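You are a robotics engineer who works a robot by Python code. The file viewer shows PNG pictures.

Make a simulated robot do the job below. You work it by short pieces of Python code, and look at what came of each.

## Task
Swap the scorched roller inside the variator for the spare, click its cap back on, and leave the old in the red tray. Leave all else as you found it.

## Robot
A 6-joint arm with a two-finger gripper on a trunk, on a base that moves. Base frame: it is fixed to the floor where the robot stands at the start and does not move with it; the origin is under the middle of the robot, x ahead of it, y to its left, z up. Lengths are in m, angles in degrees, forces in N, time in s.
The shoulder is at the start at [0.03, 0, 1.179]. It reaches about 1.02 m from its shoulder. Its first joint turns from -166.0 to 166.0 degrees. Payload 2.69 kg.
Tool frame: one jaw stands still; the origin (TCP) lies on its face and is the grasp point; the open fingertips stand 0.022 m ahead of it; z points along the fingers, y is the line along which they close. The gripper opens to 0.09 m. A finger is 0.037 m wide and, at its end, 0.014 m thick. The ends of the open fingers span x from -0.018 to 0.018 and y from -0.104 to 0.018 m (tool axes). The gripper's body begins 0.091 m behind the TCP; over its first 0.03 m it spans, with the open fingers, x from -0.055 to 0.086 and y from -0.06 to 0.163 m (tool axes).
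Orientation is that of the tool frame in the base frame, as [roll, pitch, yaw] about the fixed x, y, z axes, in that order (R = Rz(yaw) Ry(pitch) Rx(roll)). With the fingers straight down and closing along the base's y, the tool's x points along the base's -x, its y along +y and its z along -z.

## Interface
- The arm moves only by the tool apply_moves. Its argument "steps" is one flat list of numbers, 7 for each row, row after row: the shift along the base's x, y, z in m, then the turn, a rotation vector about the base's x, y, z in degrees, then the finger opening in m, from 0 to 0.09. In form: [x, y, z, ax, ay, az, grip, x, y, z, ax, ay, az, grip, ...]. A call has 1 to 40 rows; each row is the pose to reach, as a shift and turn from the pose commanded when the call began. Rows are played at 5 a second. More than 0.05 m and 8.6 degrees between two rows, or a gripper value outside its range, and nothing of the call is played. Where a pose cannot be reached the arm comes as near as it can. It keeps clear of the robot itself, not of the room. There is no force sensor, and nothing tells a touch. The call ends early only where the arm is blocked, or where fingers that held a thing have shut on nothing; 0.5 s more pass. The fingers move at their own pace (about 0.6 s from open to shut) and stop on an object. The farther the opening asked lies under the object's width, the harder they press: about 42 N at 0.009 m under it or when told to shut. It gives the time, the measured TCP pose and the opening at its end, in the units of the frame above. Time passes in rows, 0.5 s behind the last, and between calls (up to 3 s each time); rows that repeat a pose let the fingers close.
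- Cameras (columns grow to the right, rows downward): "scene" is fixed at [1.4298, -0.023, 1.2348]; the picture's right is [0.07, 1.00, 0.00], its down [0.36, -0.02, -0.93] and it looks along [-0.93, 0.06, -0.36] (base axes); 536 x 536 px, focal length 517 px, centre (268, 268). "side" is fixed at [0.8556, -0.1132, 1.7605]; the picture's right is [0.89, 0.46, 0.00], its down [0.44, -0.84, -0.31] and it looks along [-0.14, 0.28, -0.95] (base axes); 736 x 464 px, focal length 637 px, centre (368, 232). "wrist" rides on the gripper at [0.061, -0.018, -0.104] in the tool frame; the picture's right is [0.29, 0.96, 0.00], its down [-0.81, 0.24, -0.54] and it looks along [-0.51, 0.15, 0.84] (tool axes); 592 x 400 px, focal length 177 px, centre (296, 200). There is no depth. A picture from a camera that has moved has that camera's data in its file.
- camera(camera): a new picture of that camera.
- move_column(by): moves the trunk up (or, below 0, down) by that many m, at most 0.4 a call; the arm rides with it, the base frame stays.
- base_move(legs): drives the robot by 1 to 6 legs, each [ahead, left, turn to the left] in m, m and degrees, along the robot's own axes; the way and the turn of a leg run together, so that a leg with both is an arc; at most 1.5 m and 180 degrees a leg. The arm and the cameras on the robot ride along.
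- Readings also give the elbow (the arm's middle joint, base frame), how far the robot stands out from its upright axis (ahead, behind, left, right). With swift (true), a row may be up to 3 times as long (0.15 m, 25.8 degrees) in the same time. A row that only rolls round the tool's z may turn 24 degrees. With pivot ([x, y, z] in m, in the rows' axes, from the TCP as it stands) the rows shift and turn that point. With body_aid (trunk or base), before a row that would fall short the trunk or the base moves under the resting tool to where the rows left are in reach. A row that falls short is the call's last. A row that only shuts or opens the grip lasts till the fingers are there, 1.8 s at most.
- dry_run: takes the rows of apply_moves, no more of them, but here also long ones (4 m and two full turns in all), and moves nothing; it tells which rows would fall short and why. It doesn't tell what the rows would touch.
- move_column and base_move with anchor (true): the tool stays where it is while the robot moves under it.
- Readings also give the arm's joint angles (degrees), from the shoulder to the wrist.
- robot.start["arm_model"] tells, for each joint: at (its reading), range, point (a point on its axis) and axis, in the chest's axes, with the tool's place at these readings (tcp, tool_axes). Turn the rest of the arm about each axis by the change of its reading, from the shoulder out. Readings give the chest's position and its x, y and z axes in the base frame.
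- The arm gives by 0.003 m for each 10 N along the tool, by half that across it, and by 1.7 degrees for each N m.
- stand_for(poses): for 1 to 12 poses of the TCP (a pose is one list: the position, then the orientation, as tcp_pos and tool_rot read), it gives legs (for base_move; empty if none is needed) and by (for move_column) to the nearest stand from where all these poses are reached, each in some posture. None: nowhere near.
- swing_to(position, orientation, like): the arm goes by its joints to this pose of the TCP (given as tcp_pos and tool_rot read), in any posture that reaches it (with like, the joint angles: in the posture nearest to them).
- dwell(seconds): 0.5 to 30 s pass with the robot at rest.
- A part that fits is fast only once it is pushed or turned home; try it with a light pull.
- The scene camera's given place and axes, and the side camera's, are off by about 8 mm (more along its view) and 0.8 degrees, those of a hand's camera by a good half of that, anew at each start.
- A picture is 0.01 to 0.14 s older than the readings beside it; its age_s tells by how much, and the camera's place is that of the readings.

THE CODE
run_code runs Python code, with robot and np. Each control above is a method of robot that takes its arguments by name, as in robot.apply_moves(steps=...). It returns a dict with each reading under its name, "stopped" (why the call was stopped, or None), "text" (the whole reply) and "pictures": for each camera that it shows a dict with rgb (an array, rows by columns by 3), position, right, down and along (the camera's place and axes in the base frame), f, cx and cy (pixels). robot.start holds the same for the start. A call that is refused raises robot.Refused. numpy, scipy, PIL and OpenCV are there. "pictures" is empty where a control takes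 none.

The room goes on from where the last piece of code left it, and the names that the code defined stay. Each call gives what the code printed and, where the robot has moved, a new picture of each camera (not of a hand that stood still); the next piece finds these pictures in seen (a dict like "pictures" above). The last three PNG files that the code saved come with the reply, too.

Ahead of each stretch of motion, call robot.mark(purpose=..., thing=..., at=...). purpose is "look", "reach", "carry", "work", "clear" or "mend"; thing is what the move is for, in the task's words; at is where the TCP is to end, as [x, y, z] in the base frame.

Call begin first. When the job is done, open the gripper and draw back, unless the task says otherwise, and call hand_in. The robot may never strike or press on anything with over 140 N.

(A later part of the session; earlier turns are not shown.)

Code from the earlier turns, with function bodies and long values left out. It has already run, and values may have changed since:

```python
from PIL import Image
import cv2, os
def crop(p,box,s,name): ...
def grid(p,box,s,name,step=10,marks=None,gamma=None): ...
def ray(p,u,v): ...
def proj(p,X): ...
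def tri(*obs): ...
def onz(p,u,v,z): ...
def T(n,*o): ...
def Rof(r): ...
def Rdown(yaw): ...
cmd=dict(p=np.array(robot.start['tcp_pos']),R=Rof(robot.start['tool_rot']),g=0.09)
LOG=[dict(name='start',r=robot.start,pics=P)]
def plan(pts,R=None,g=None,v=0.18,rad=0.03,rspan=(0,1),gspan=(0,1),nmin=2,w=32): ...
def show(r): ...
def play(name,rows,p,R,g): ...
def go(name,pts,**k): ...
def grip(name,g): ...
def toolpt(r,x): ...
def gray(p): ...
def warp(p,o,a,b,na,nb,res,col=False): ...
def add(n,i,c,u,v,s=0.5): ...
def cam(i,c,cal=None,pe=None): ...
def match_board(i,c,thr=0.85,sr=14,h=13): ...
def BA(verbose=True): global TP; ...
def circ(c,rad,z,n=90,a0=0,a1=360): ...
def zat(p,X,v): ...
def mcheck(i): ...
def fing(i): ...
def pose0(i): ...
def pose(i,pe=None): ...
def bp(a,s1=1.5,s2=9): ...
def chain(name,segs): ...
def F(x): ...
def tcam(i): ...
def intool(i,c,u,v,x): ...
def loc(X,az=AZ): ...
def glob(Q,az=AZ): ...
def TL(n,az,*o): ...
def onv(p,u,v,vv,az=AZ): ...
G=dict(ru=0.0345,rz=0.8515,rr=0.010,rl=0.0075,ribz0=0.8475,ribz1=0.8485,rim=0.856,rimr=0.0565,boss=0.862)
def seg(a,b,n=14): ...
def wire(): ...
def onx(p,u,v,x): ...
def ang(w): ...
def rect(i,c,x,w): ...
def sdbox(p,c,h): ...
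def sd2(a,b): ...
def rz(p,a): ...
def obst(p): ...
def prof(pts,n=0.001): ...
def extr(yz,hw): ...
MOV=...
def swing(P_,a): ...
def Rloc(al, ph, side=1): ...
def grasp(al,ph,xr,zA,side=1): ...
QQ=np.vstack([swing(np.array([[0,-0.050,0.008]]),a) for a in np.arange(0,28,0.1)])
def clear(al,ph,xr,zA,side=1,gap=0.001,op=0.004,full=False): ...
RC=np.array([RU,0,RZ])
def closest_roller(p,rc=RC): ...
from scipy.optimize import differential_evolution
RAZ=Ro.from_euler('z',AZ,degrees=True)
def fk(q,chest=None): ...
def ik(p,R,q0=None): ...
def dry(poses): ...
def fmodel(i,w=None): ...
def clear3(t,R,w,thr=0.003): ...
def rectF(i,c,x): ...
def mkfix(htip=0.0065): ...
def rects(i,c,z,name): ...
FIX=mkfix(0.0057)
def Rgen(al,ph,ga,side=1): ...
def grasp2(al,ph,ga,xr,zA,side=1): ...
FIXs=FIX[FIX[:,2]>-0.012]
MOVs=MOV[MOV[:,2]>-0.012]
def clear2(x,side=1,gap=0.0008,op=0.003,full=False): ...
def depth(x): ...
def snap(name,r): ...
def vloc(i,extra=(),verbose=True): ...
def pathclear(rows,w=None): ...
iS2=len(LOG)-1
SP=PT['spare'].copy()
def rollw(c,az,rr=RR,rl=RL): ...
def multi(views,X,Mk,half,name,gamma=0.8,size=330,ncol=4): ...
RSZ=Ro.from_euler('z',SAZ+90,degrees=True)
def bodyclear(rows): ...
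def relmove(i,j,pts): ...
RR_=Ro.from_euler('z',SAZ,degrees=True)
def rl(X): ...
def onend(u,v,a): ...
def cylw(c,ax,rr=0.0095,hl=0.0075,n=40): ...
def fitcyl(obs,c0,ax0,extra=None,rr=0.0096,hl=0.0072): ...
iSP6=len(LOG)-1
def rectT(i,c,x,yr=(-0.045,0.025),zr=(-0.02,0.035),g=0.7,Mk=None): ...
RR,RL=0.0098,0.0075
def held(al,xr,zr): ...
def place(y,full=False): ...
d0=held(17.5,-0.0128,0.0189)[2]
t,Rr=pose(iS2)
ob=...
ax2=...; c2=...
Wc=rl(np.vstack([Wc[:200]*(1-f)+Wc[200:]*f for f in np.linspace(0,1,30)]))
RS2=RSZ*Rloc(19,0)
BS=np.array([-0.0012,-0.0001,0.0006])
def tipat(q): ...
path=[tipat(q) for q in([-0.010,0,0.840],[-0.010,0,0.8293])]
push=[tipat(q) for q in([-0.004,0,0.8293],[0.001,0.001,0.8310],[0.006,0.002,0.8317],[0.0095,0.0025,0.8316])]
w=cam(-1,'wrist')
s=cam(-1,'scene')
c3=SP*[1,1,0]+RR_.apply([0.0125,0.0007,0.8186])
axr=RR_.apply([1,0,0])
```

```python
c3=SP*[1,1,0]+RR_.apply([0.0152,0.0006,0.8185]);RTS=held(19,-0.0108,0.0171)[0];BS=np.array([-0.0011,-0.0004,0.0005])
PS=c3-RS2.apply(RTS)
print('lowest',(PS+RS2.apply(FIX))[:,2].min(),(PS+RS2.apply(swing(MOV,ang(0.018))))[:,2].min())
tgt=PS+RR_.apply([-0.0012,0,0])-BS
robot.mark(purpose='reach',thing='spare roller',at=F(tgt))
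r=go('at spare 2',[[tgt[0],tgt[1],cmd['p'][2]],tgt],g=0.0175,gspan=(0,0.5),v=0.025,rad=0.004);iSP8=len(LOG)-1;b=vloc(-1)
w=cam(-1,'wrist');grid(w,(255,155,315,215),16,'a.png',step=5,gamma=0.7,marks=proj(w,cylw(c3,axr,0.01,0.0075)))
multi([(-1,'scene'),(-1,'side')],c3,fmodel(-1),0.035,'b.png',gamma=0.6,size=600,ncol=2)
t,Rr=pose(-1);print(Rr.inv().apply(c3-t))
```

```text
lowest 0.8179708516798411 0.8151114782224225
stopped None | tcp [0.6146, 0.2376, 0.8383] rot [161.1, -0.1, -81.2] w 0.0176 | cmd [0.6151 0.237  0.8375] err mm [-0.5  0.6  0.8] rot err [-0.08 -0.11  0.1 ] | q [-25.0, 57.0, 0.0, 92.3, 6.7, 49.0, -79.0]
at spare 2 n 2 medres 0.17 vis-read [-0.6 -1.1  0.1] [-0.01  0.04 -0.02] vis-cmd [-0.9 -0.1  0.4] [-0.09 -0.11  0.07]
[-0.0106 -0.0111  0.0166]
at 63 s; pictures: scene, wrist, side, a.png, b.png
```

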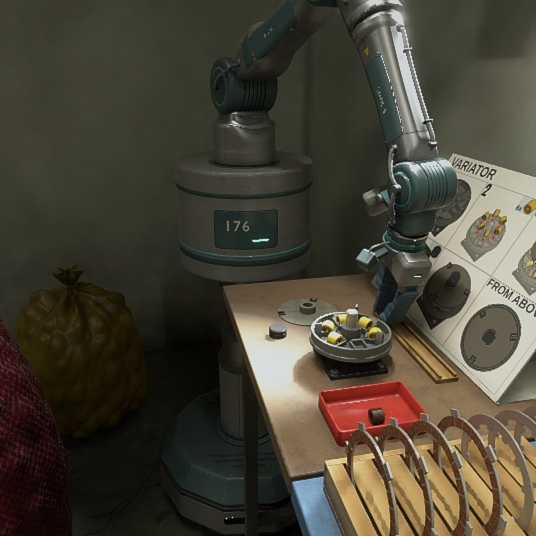

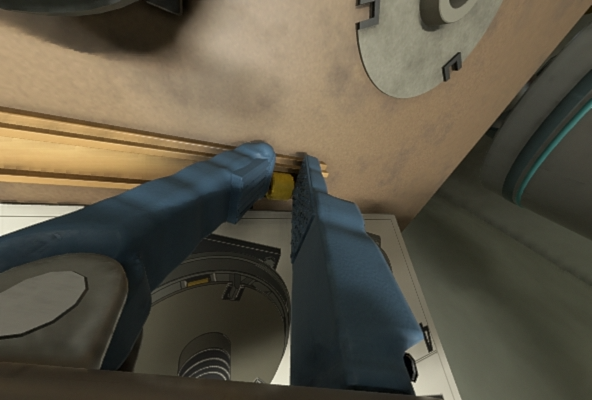

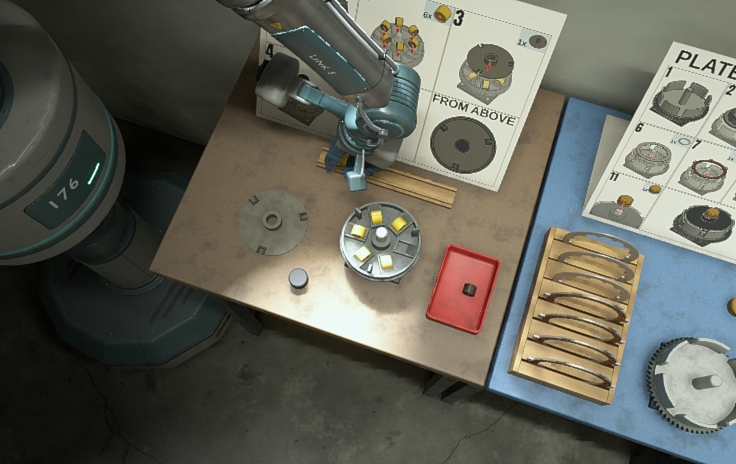

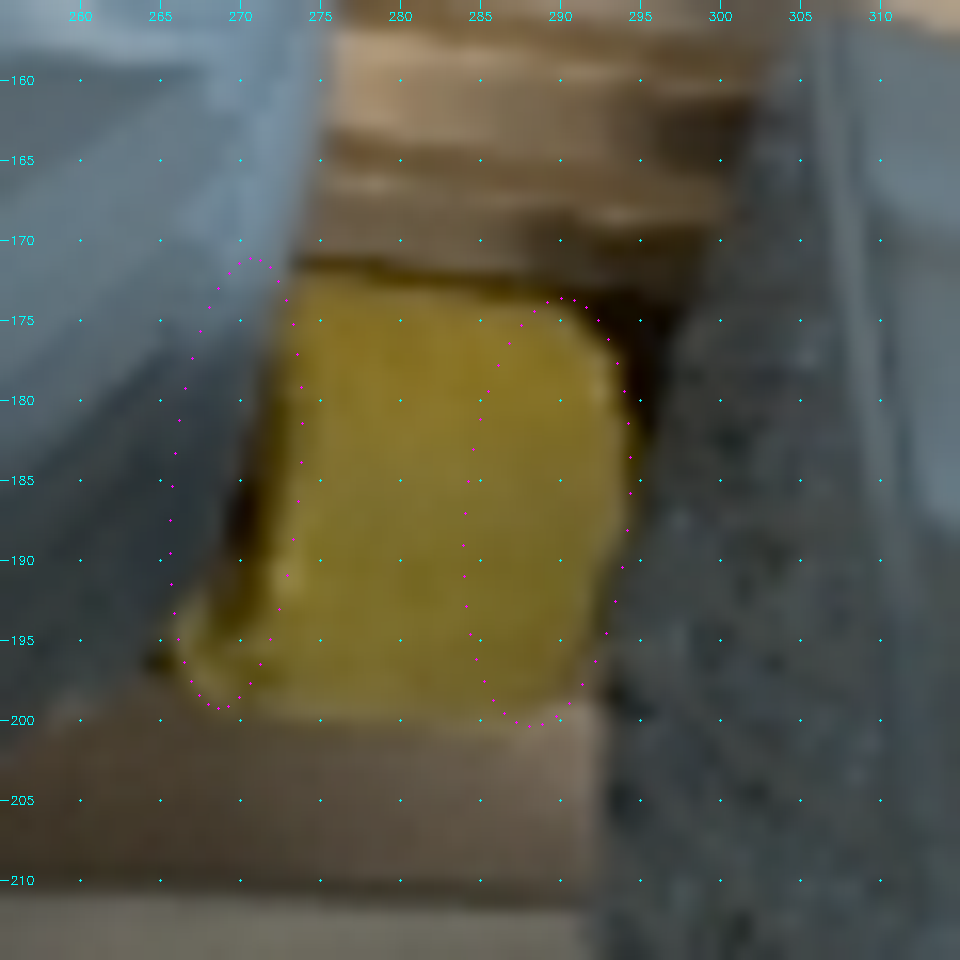

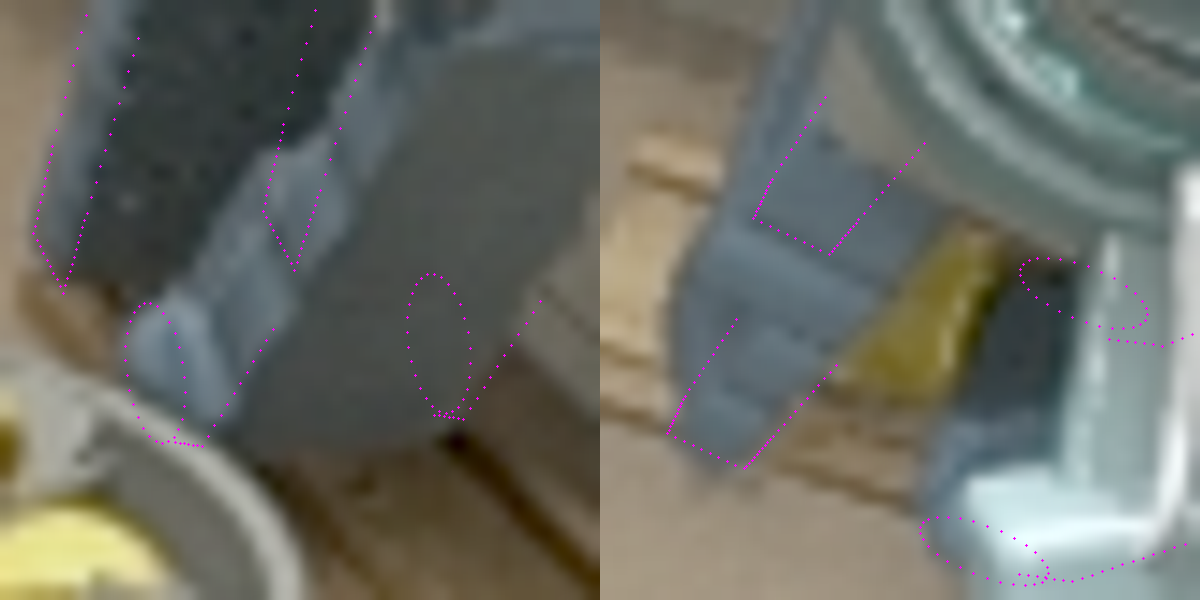

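```python
tgt=cmd['p']+RR_.apply([0.0011,-0.0002,-0.0004])
robot.mark(purpose='reach',thing='spare roller',at=F(tgt))
r=chain('grip spare 2',[dict(hold=3,p=tgt,g=0.007)]);iSP9=len(LOG)-1;b=vloc(-1)
ims=[]
for i in(iSP8,iSP9):
    grid(cam(i,'wrist'),(255,160,305,210),12,'/tmp/t.bmp',gamma=0.6,step=5);ims.append(np.array(Image.open('/tmp/t.bmp')))
Image.fromarray(np.hstack(ims)).save('a.png')
```

```text
stopped None | tcp [0.6161, 0.2372, 0.8371] rot [161.0, -0.3, -81.2] w 0.0135 | cmd [0.6162 0.237  0.8371] err mm [-0.1  0.2 -0. ] rot err [-0.3  -0.05  0.1 ] | q [-24.9, 57.3, 0.0, 91.7, 6.6, 49.5, -78.9]
grip spare 2 n 2 medres 0.06 vis-read [-0.6 -0.4  1.1] [0.01 0.01 0.01] vis-cmd [-0.3 -0.1  0.7] [-0.29 -0.01  0.02]
at 64 s; pictures: scene, wrist, side, a.png
```

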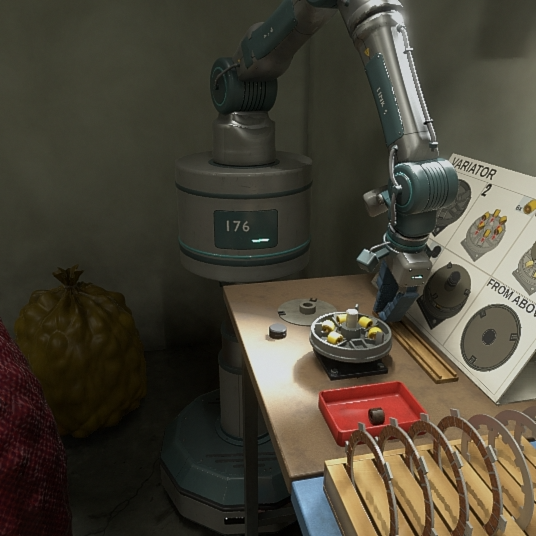

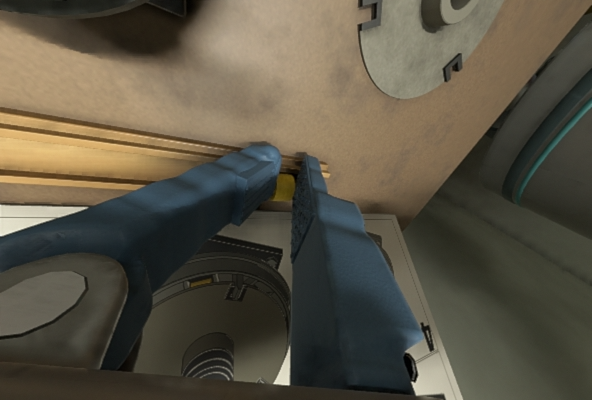

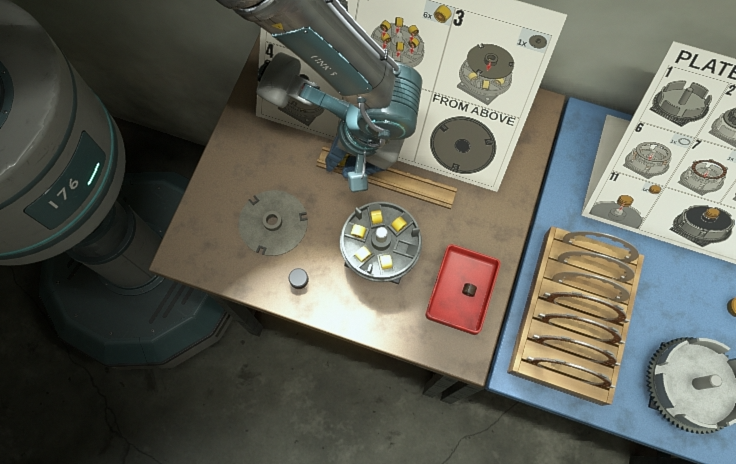

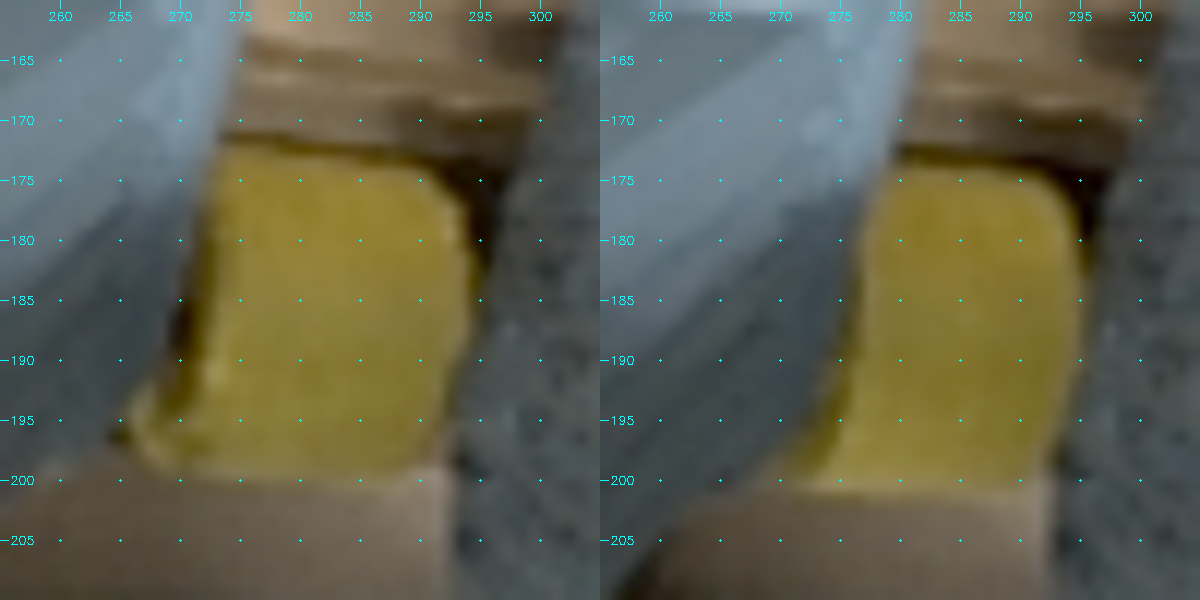

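```python
tgt=cmd['p']+[0,0,0.03]
robot.mark(purpose='carry',thing='spare roller',at=F(tgt))
r=go('lift spare 2',[tgt],v=0.04);iSP10=len(LOG)-1
if r['stopped']: cmd.update(p=np.array(r['tcp_pos']),R=Rof(r['tool_rot']))
b=vloc(-1)
ims=[]
for i in(iSP9,iSP10):
    grid(cam(i,'wrist'),(255,160,305,210),12,'/tmp/t.bmp',gamma=0.6,step=5);ims.append(np.array(Image.open('/tmp/t.bmp')))
Image.fromarray(np.hstack(ims)).save('a.png')
multi([(-1,'side'),(-1,'scene')],c3+[0,0,0.028],None,0.03,'b.png',gamma=0.6,size=600,ncol=2)
```

```text
stopped None | tcp [0.6155, 0.2369, 0.8674] rot [161.0, -0.3, -81.3] w 0.0135 | cmd [0.6162 0.237  0.8671] err mm [-0.7 -0.1  0.3] rot err [-0.3  -0.05  0.  ] | q [-24.9, 53.8, 0.0, 93.0, 6.4, 51.6, -78.6]
lift spare 2 n 3 medres 0.19 vis-read [-0.3  0.3  1. ] [ 0.    0.03 -0.02] vis-cmd [-0.8 -0.2  0.7] [-0.26  0.    0.04]
at 66 s; pictures: scene, wrist, side, a.png, b.png
```

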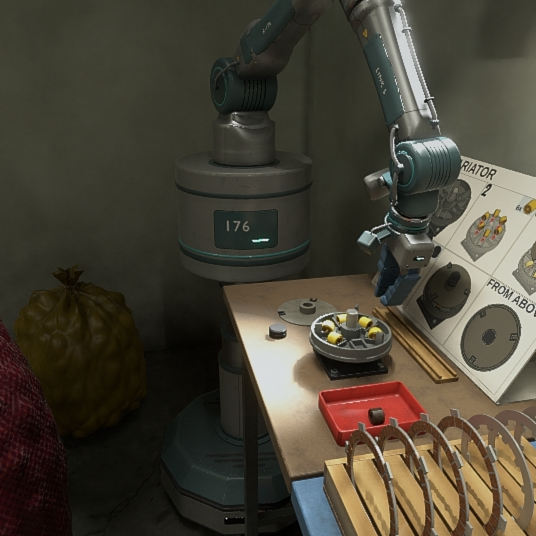

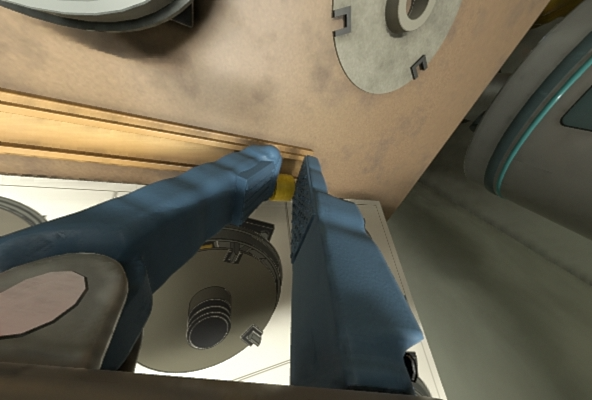

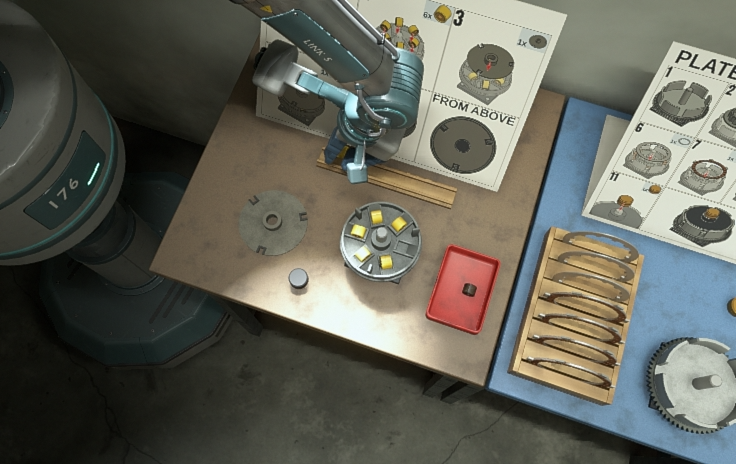

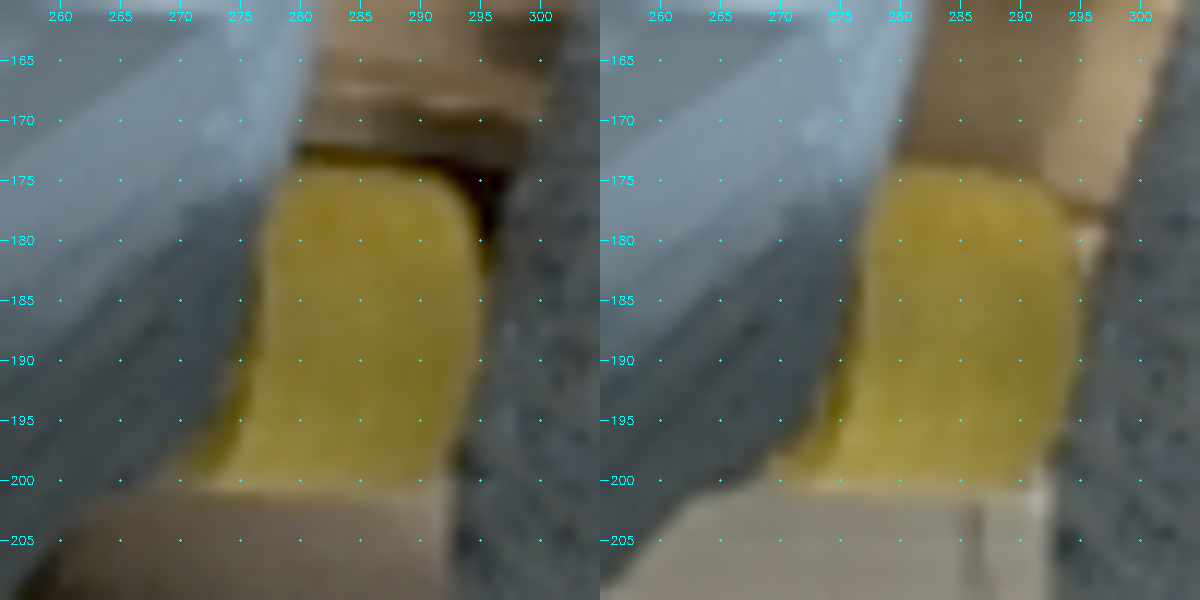

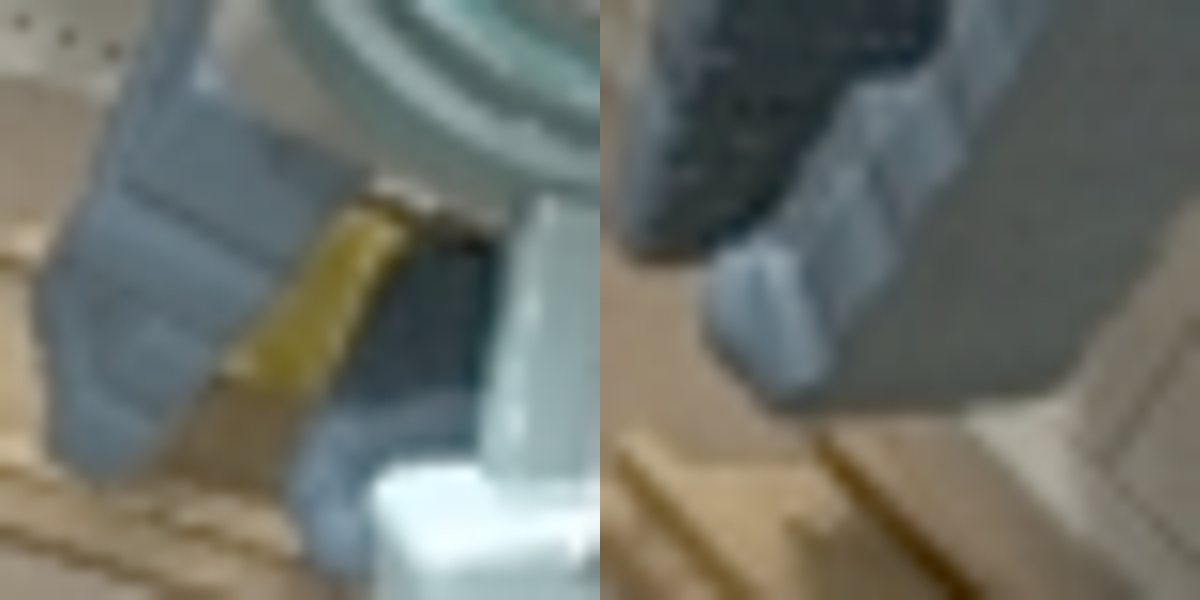

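```python
RP=RAZ*Rloc(19,-31);BIAS=np.array([-0.0001,0.0004,0.0014])
PP=glob(RC+[-0.0005,0,0.004])-RP.apply(RTS)
tgt=PP+[0,0,0.026]-BIAS
kw=dict(pts=[[cmd['p'][0]+0.005,cmd['p'][1]-0.008,0.945],[tgt[0]+0.002,tgt[1],0.945],tgt],R=RP,rspan=(0.08,0.88),v=0.13,rad=[0.05,0.03],w=36)
rows,*_=plan(**kw);rows[:,6]=0.0135;bcz=bodyclear(rows);pc=pathclear(rows,0.0135);rows[:,6]=cmd['g'];dr=robot.dry_run(steps=F(rows.ravel()))['text'];print(len(rows),bcz,pc,dr)
if min(c for k,c in pc)>8 and min(a for a,b_ in bcz)>0.02 and 'every row' in dr:
    robot.mark(purpose='carry',thing='spare roller',at=F(PP))
    r=chain('above pocket',[kw]);iP0=len(LOG)-1
    if r['stopped']: cmd.update(p=np.array(r['tcp_pos']),R=Rof(r['tool_rot']))
    b=vloc(-1);t,Rr=pose(-1);Wr=cylw(t+Rr.apply(RTS),RAZ.apply([0.001,1,0.001]),0.01,0.0075)
    s=cam(-1,'scene');grid(s,(335,300,390,355),18,'a.png',gamma=0.6,step=5)
    w=cam(-1,'wrist');grid(w,(255,160,305,210),18,'b.png',gamma=0.6,step=5)
```

```text
22 [(0.039, 0.047), (0.042, 0.047), (0.046, 0.047), (0.052, 0.049), (0.061, 0.05), (0.073, 0.053), (0.083, 0.055), (0.088, 0.056), (0.087, 0.054), (0.086, 0.049), (0.086, 0.046), (0.089, 0.041), (0.094, 0.035), (0.101, 0.032), (0.11, 0.034), (0.119, 0.037), (0.125, 0.036), (0.123, 0.027), (0.119, 0.017), (0.115, 0.01), (0.113, 0.006), (0.112, 0.004)] [('Mfloor', 6.6), ('Mfloor', 11.1), ('Mfloor', 18.3), ('Mfloor', 27.6), ('Mfloor', 38.3), ('Mfloor', 50.2), ('Mfloor', 62.1), ('Mfloor', 71.6), ('Mrim', 71.0), ('Mrim', 65.8), ('Mshaft', 54.9), ('Mshaft', 43.3), ('Mshaft', 37.0), ('Mshaft', 34.3), ('Mshaft', 35.6), ('Mshaft', 38.8), ('Mshaft', 37.6), ('Fshaft', 30.8), ('Ffin', 22.9), ('Ffin', 16.0), ('Ffin', 11.7), ('Ffin', 10.2)] every row is in reach
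at 66 s; pictures: scene, wrist, side
```

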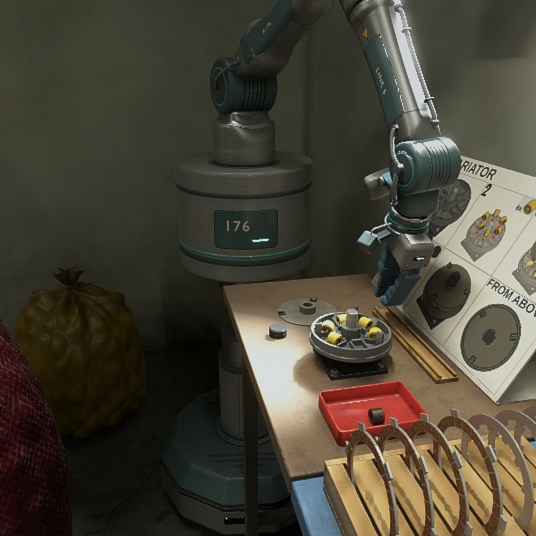

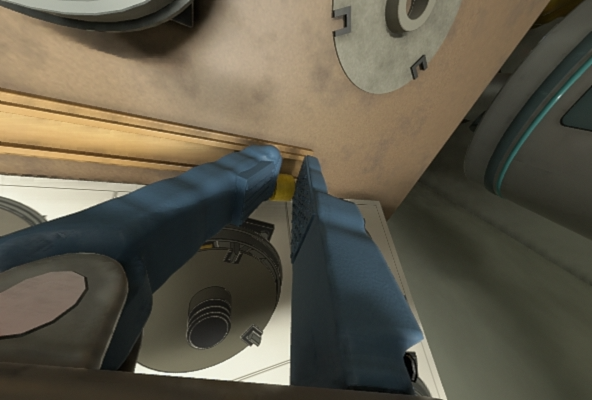

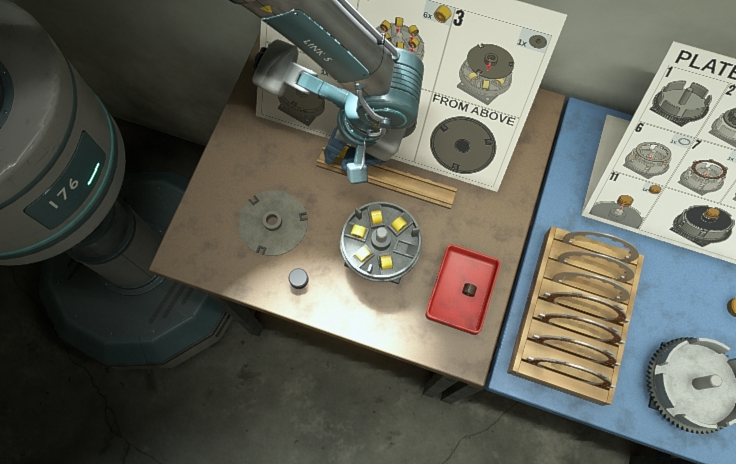

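```python
robot.mark(purpose='carry',thing='spare roller',at=F(tgt))
r=chain('above pocket',[kw]);iP0=len(LOG)-1
if r['stopped']: cmd.update(p=np.array(r['tcp_pos']),R=Rof(r['tool_rot']))
b=vloc(-1)
s=cam(-1,'scene');grid(s,(335,300,390,355),18,'a.png',gamma=0.6,step=5)
w=cam(-1,'wrist');grid(w,(255,160,305,210),18,'b.png',gamma=0.6,step=5)
```

```text
stopped None | tcp [0.7712, 0.1557, 0.9037] rot [160.9, -31.2, -171.4] w 0.0135 | cmd [0.7738 0.1563 0.9029] err mm [-2.6 -0.6  0.8] rot err [ 0.05  0.21 -0.15] | q [-7.4, 74.2, 0.0, 45.5, 18.4, 91.4, -0.7]
above pocket n 17 medres 0.18 vis-read [ 0.7  0.  -0. ] [ 0.01 -0.09  0.03] vis-cmd [-1.2 -0.9  0.6] [ 0.05  0.1  -0.07]
at 71 s; pictures: scene, wrist, side, a.png, b.png
```

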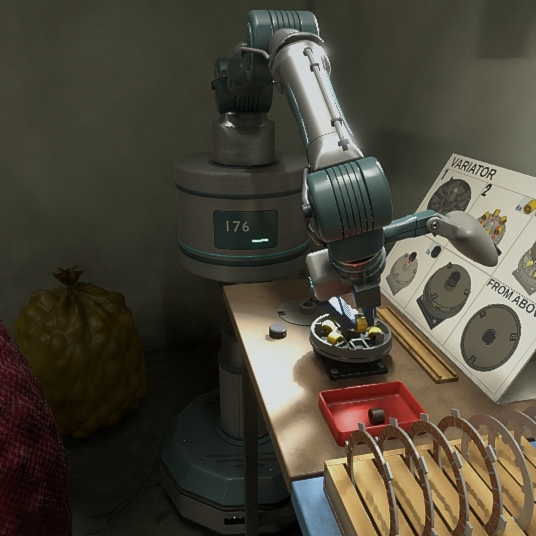

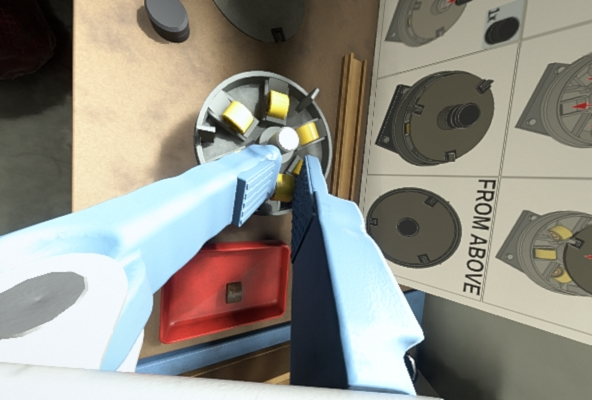

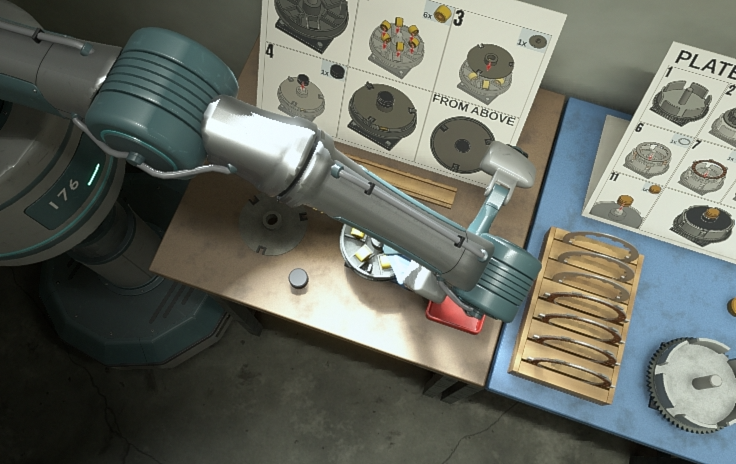

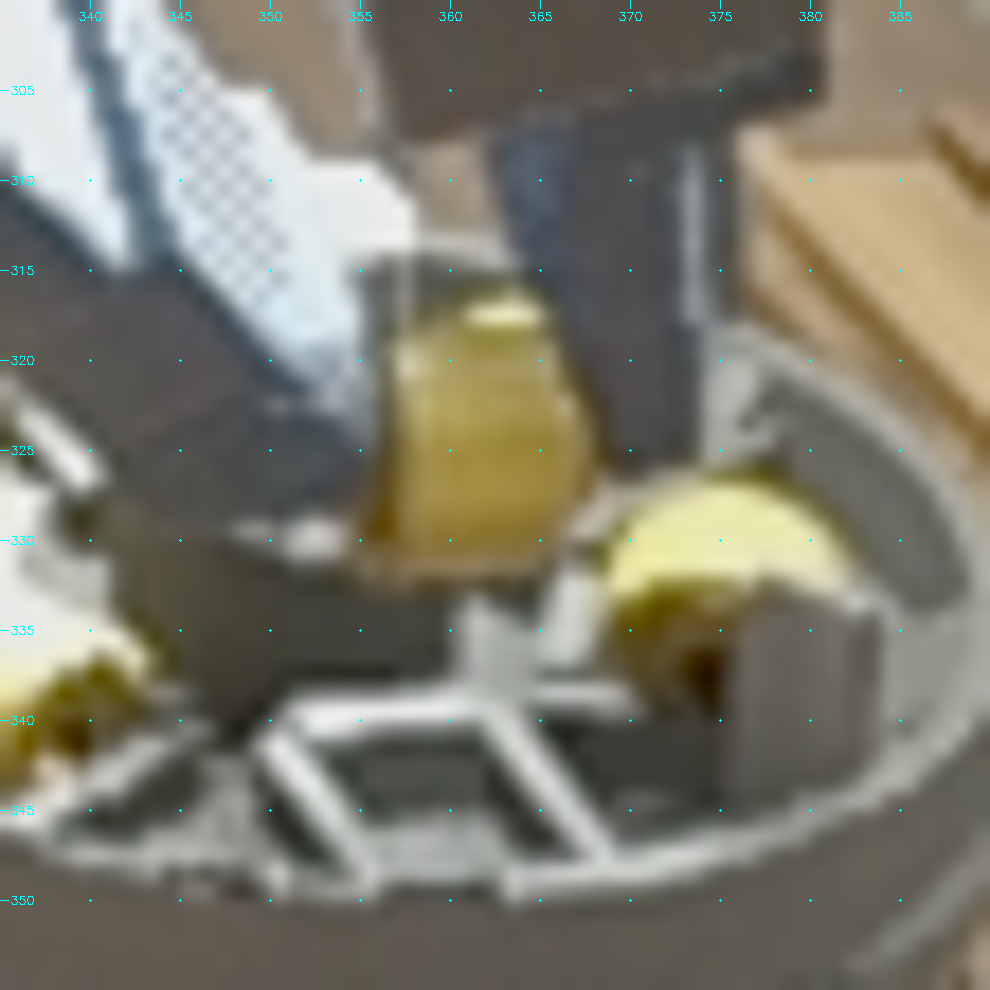

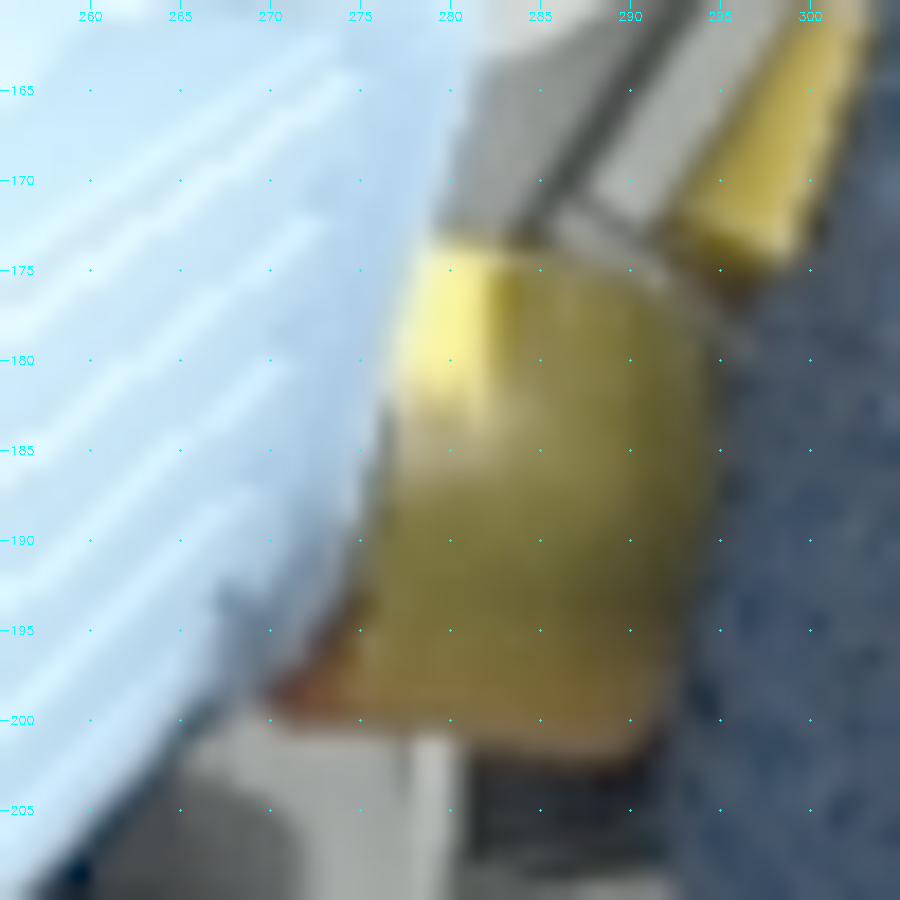

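```python
t,Rr=pose(-1);s=cam(-1,'scene');w=cam(-1,'wrist')
t10,R10=pose(iSP10);d10=dict(cam(iSP10,'side'));Rx=Rr*R10.inv()
d10.update(position=t+Rx.apply(d10['position']-t10),right=Rx.apply(d10['right']),down=Rx.apply(d10['down']),along=Rx.apply(d10['along']))
def cylw(c,ax,rr=0.0095,hl=0.0075,n=40):
    ax=ax/np.linalg.norm(ax);a=np.cross(ax,[0.05,0.03,1]);a/=np.linalg.norm(a);b=np.cross(ax,a);t=np.linspace(0,2*np.pi,n)[:,None]
    return np.vstack([c+sg*hl*ax+rr*(a*np.cos(t)+b*np.sin(t)) for sg in(-1,1)])
def ex_(c,ax):
    o=[]
    for p,pts in((s,[(357.4,322),(357.3,326),(357.1,330)]),(w,[(277.2,180),(276.7,188),(275.5,195),(274,199)])):
        h=(proj(p,cylw(c,ax,0.0097,0.0073,200)[:200])-pts[0]).astype(np.float32)
        o+=[cv2.pointPolygonTest(h,(u-pts[0][0],v-pts[0][1]),True)/0.5 for u,v in pts]
    return o
ob=[(s,np.array([(354.5,328),(355,331.5),(358,332.6),(362,332.4),(365.5,331.7),(367.7,328.5),(368.2,325),(358.5,318.7)]),0.5),(w,np.array([(280,173.5),(285,174),(290,174.8),(294,179),(295.3,186),(294,195),(290.5,200.7),(285,201.3),(278,201),(272,200.6),(269.8,198.5)]),0.4)]
c4,ax4,rs=fitcyl(ob,t+Rr.apply(RTS),RAZ.apply([0,1,0]),extra=ex_,rr=0.01,hl=0.0073)
print('fit',loc(c4),RAZ.inv().apply(ax4),rs,'nominal',loc(t+Rr.apply(RTS)),'in tool',Rr.inv().apply(c4-t),Rr.inv().apply(ax4))
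Wr=cylw(c4,ax4,0.01,0.0075)
ims=[]
for p,box in((s,(345,310,380,345)),(w,(262,168,302,208)),(d10,(328,140,360,172))):
    grid(p,box,520/(box[2]-box[0]),'/tmp/t.bmp',gamma=0.6,step=5,marks=proj(p,Wr));ims.append(np.array(Image.open('/tmp/t.bmp').resize((520,520))))
Image.fromarray(np.hstack(ims)).save('a.png')
G.update(rr=0.01,rl=0.0075);M=wire()
grid(w,(190,60,350,220),7,'b.png',gamma=0.8,marks=proj(w,M))
```

```text
fit [ 0.0343 -0.0004  0.8807] [-0.0118  0.9991 -0.0403] [ 2.8  1.1  0.4  0.1  1.   0.2 -0.7  0.3 -0.1 -0.2  0.4  2.4  1.9  1.8
  0.9 -0.6 -0.4  0.   2.1 -0.1  1.6  1.6 -1.8 -0.6 -0.8 -1.4  0. ] nominal [ 0.0336 -0.0011  0.8811] in tool [-0.0116 -0.0097  0.0173] [-0.0102  0.9309  0.3652]
at 71 s; pictures: a.png, b.png
```

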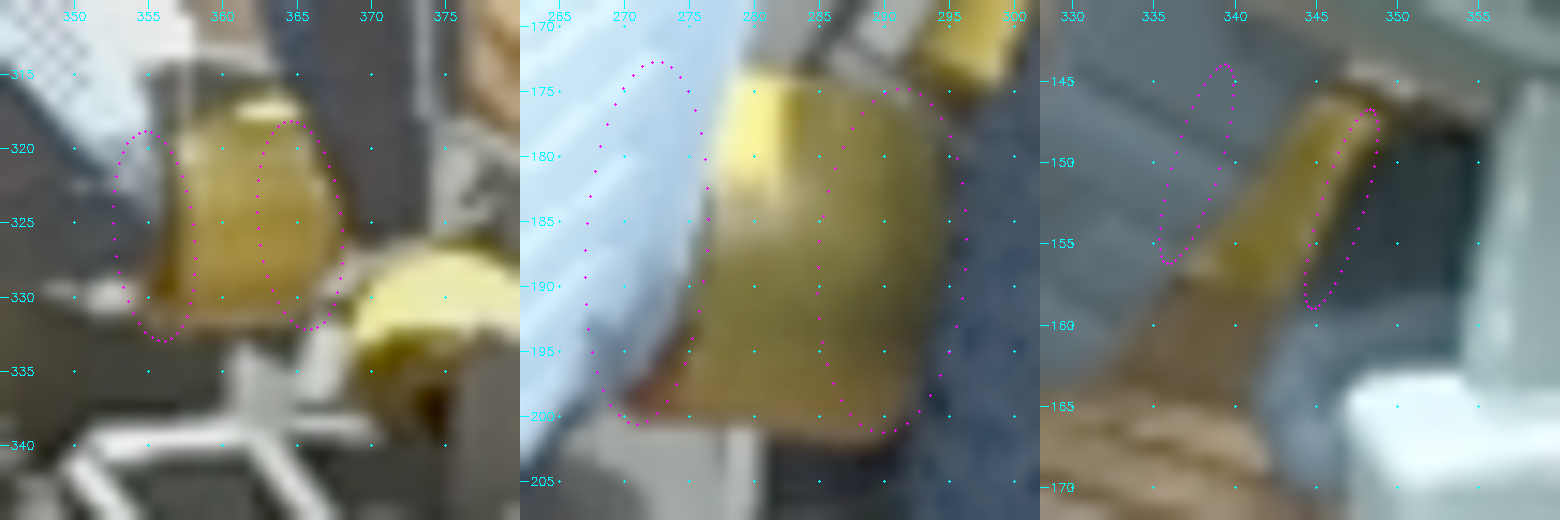

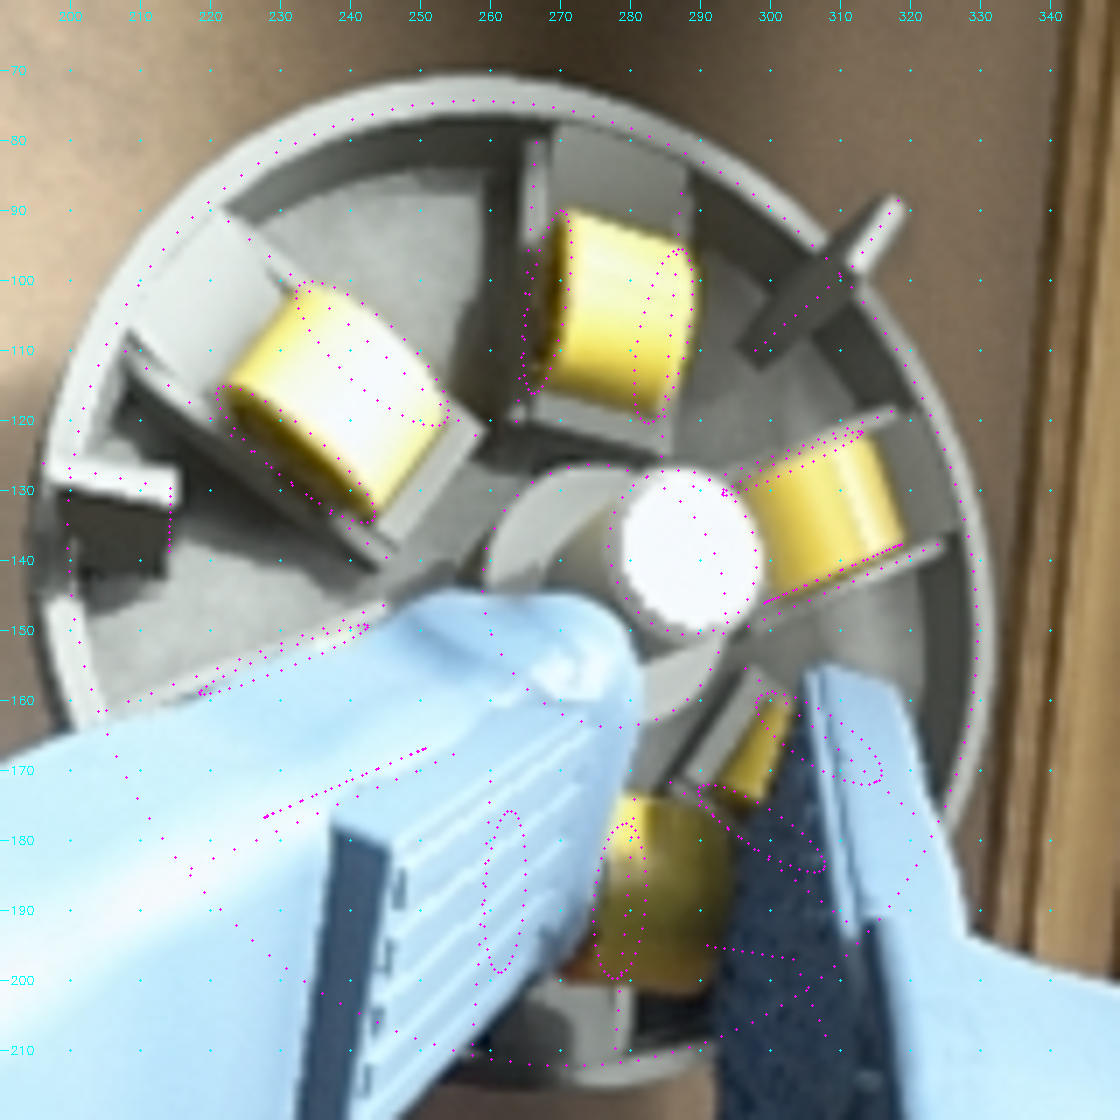

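```python
ribs=[loc(onz(s,*uv,0.8497)) for uv in((350.2,341.3),(355,347.5),(363,340),(368.5,347))];print(ribs)
print(loc(onz(w,279.5,206,0.8497)))
vc=np.mean([q[1] for q in ribs]);vc=float(np.clip((vc+0.0005)/2,-0.0003,0.0006));print(vc)
RT4=Rr.inv().apply(c4-t)
dl=glob([0.0353,vc,0.8553])-c4;print(dl,clear3(t+dl,Rr,0.0135),clear3(t+dl,Rr,0.0175))
tgt=cmd['p']+dl
robot.mark(purpose='carry',thing='spare roller',at=F(tgt))
r=go('in pocket',[tgt+[0,0,0.016],tgt],v=0.022,rad=0.004);iP1=len(LOG)-1
if r['stopped']: cmd.update(p=np.array(r['tcp_pos']),R=Rof(r['tool_rot']))
b=vloc(-1);t,Rr=pose(-1);print('roller',loc(t+Rr.apply(RT4)))
s=cam(-1,'scene');grid(s,(335,305,390,360),18,'a.png',gamma=0.6,step=5)
w=cam(-1,'wrist');grid(w,(245,150,320,225),13,'b.png',gamma=0.6,step=5)
```

```text
[array([ 0.0228, -0.0092,  0.8497]), array([ 0.041 , -0.0088,  0.8497]), array([0.0232, 0.0106, 0.8497]), array([0.0438, 0.0106, 0.8497])]
[0.0514 0.0108 0.8497]
0.0006
[ 0.0008  0.0012 -0.0254] {'Ffin': 1.1, 'Froller': 1.1, 'Mnb-60': 2.1, 'Mrib0': 3.0, 'Mroller': 1.4} {'Ffin': 1.1, 'Froller': 1.1, 'Mrim': 2.3, 'Mnb-60': -0.5, 'Mroller': 4.7}
stopped None | tcp [0.7735, 0.1579, 0.8786] rot [160.9, -31.3, -171.3] w 0.0135 | cmd [0.7746 0.1575 0.8775] err mm [-1.1  0.4  1.1] rot err [ 0.04  0.31 -0.05] | q [-7.5, 77.2, 0.0, 43.2, 18.4, 90.8, -0.8]
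in pocket n 14 medres 0.21 vis-read [-0.  -0.1  0. ] [-0.   -0.02 -0.01] vis-cmd [-1.2 -0.1  1.3] [ 0.01  0.21 -0.03]
roller [0.0355 0.0014 0.856 ]
at 73 s; pictures: scene, wrist, side, a.png, b.png
```

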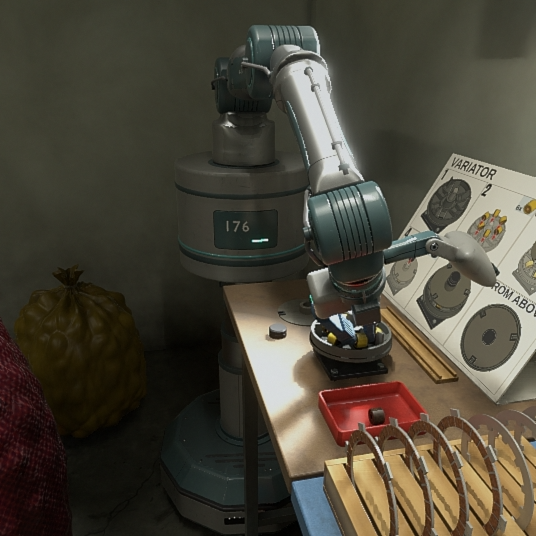

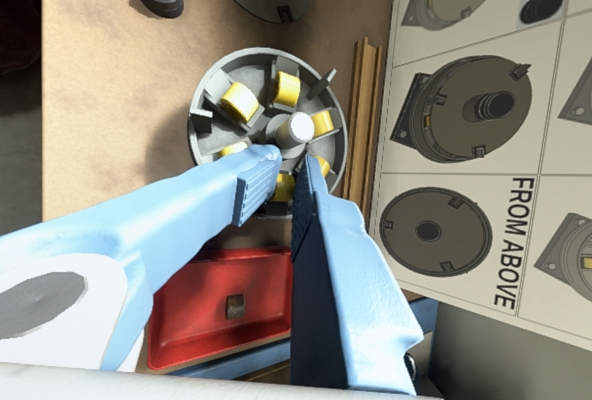

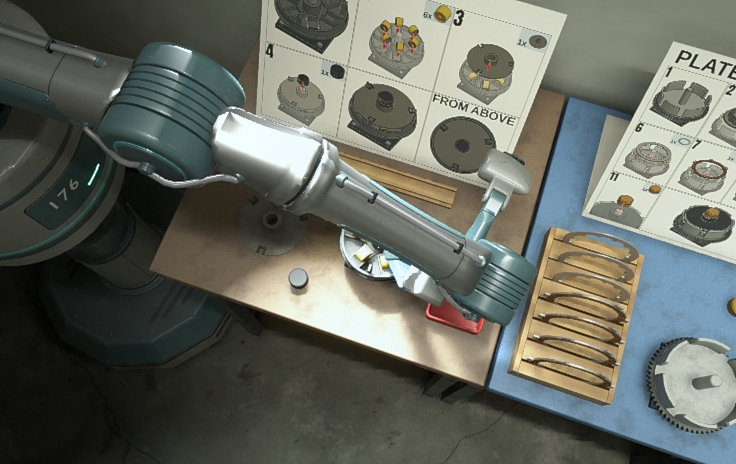

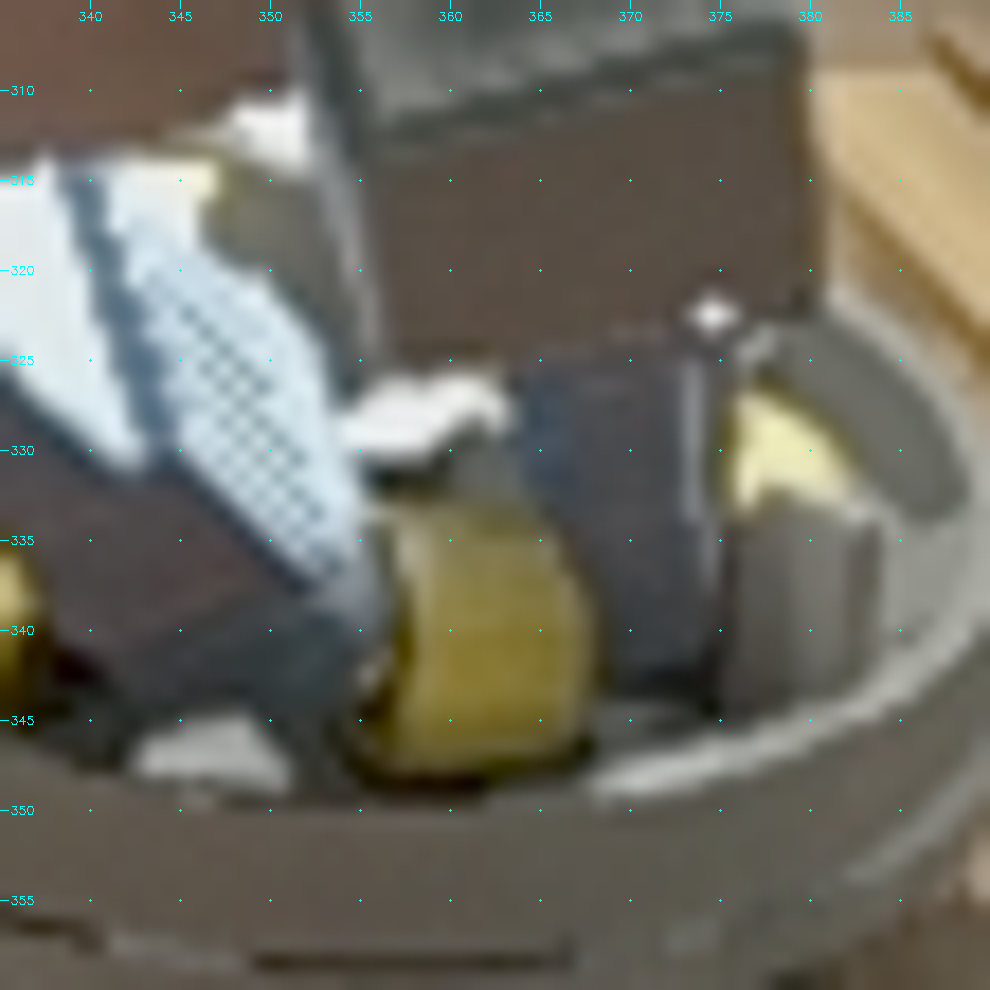

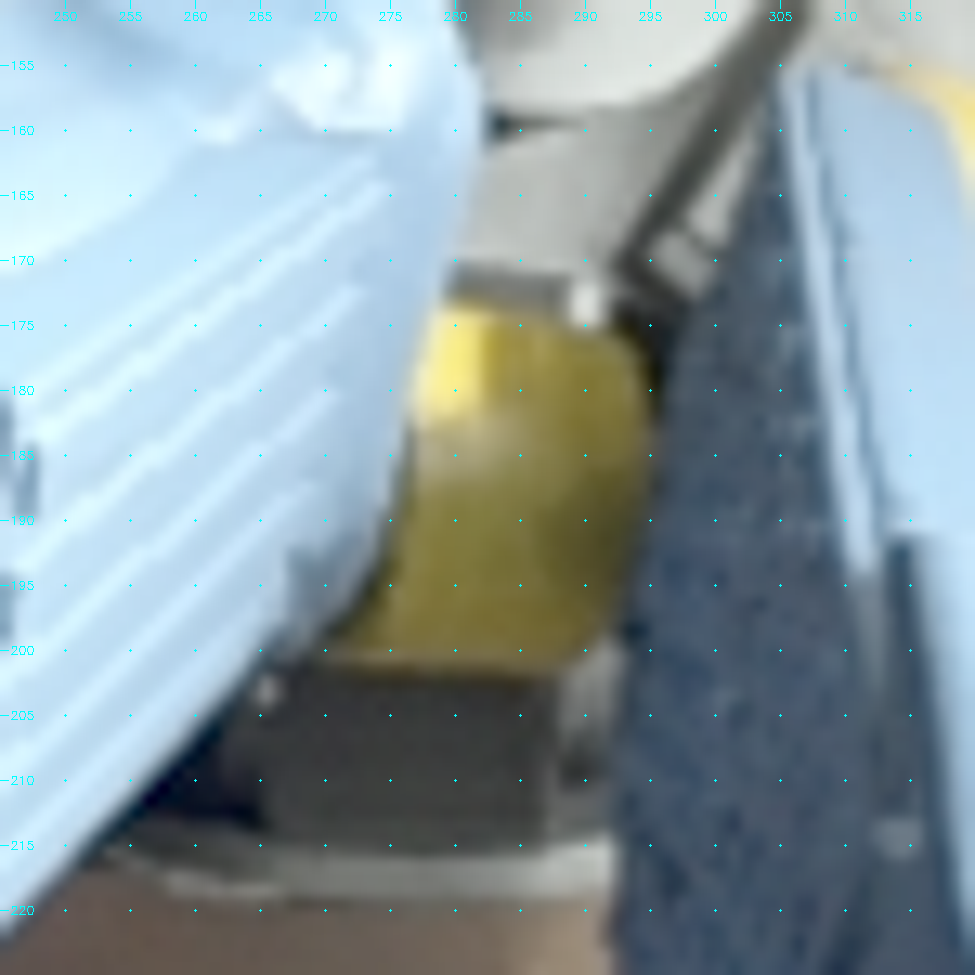

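```python
dl=RAZ.apply([0.0002,-0.0003,-0.0012]);print(clear3(t+dl,Rr,0.0135),clear3(t+dl,Rr,0.0168))
tgt=cmd['p']+dl
robot.mark(purpose='clear',thing='spare roller',at=F(tgt))
r=chain('release spare',[dict(hold=2,p=tgt),dict(hold=2,g=0.017)]);iP2=len(LOG)-1
if r['stopped']: cmd.update(p=np.array(r['tcp_pos']),R=Rof(r['tool_rot']))
b=vloc(-1);t,Rr=pose(-1)
Wr=cylw(glob([0.0355,0.0005,0.8518]),RAZ.apply([0,1,0]),0.01,0.0075)
s=cam(-1,'scene');grid(s,(335,305,390,360),18,'a.png',gamma=0.6,step=5,marks=proj(s,Wr))
w=cam(-1,'wrist');grid(w,(245,150,320,225),13,'b.png',gamma=0.6,step=5,marks=proj(w,Wr))
```

```text
{'Ffin': 0.5, 'Frib0': 2.9, 'Froller': 1.4, 'Mnb-60': 2.1, 'Mrib0': 2.3, 'Mroller': 0.9} {'Ffin': 0.5, 'Frib0': 2.9, 'Froller': 1.4, 'Mrim': 2.3, 'Mnb-60': -0.2, 'Mrib0': 3.0, 'Mroller': 3.6}
stopped None | tcp [0.7739, 0.1575, 0.8777] rot [161.1, -31.1, -171.4] w 0.0162 | cmd [0.7748 0.1572 0.8763] err mm [-0.9  0.3  1.4] rot err [-0.1   0.09 -0.05] | q [-7.5, 77.5, 0.0, 42.6, 18.4, 90.9, -0.7]
release spare n 14 medres 0.26 vis-read [-0.3 -0.   0.5] [-0.01 -0.02  0.04] vis-cmd [-0.3  0.2  1.8] [-0.11  0.07 -0.02]
at 74 s; pictures: scene, wrist, side, a.png, b.png
```

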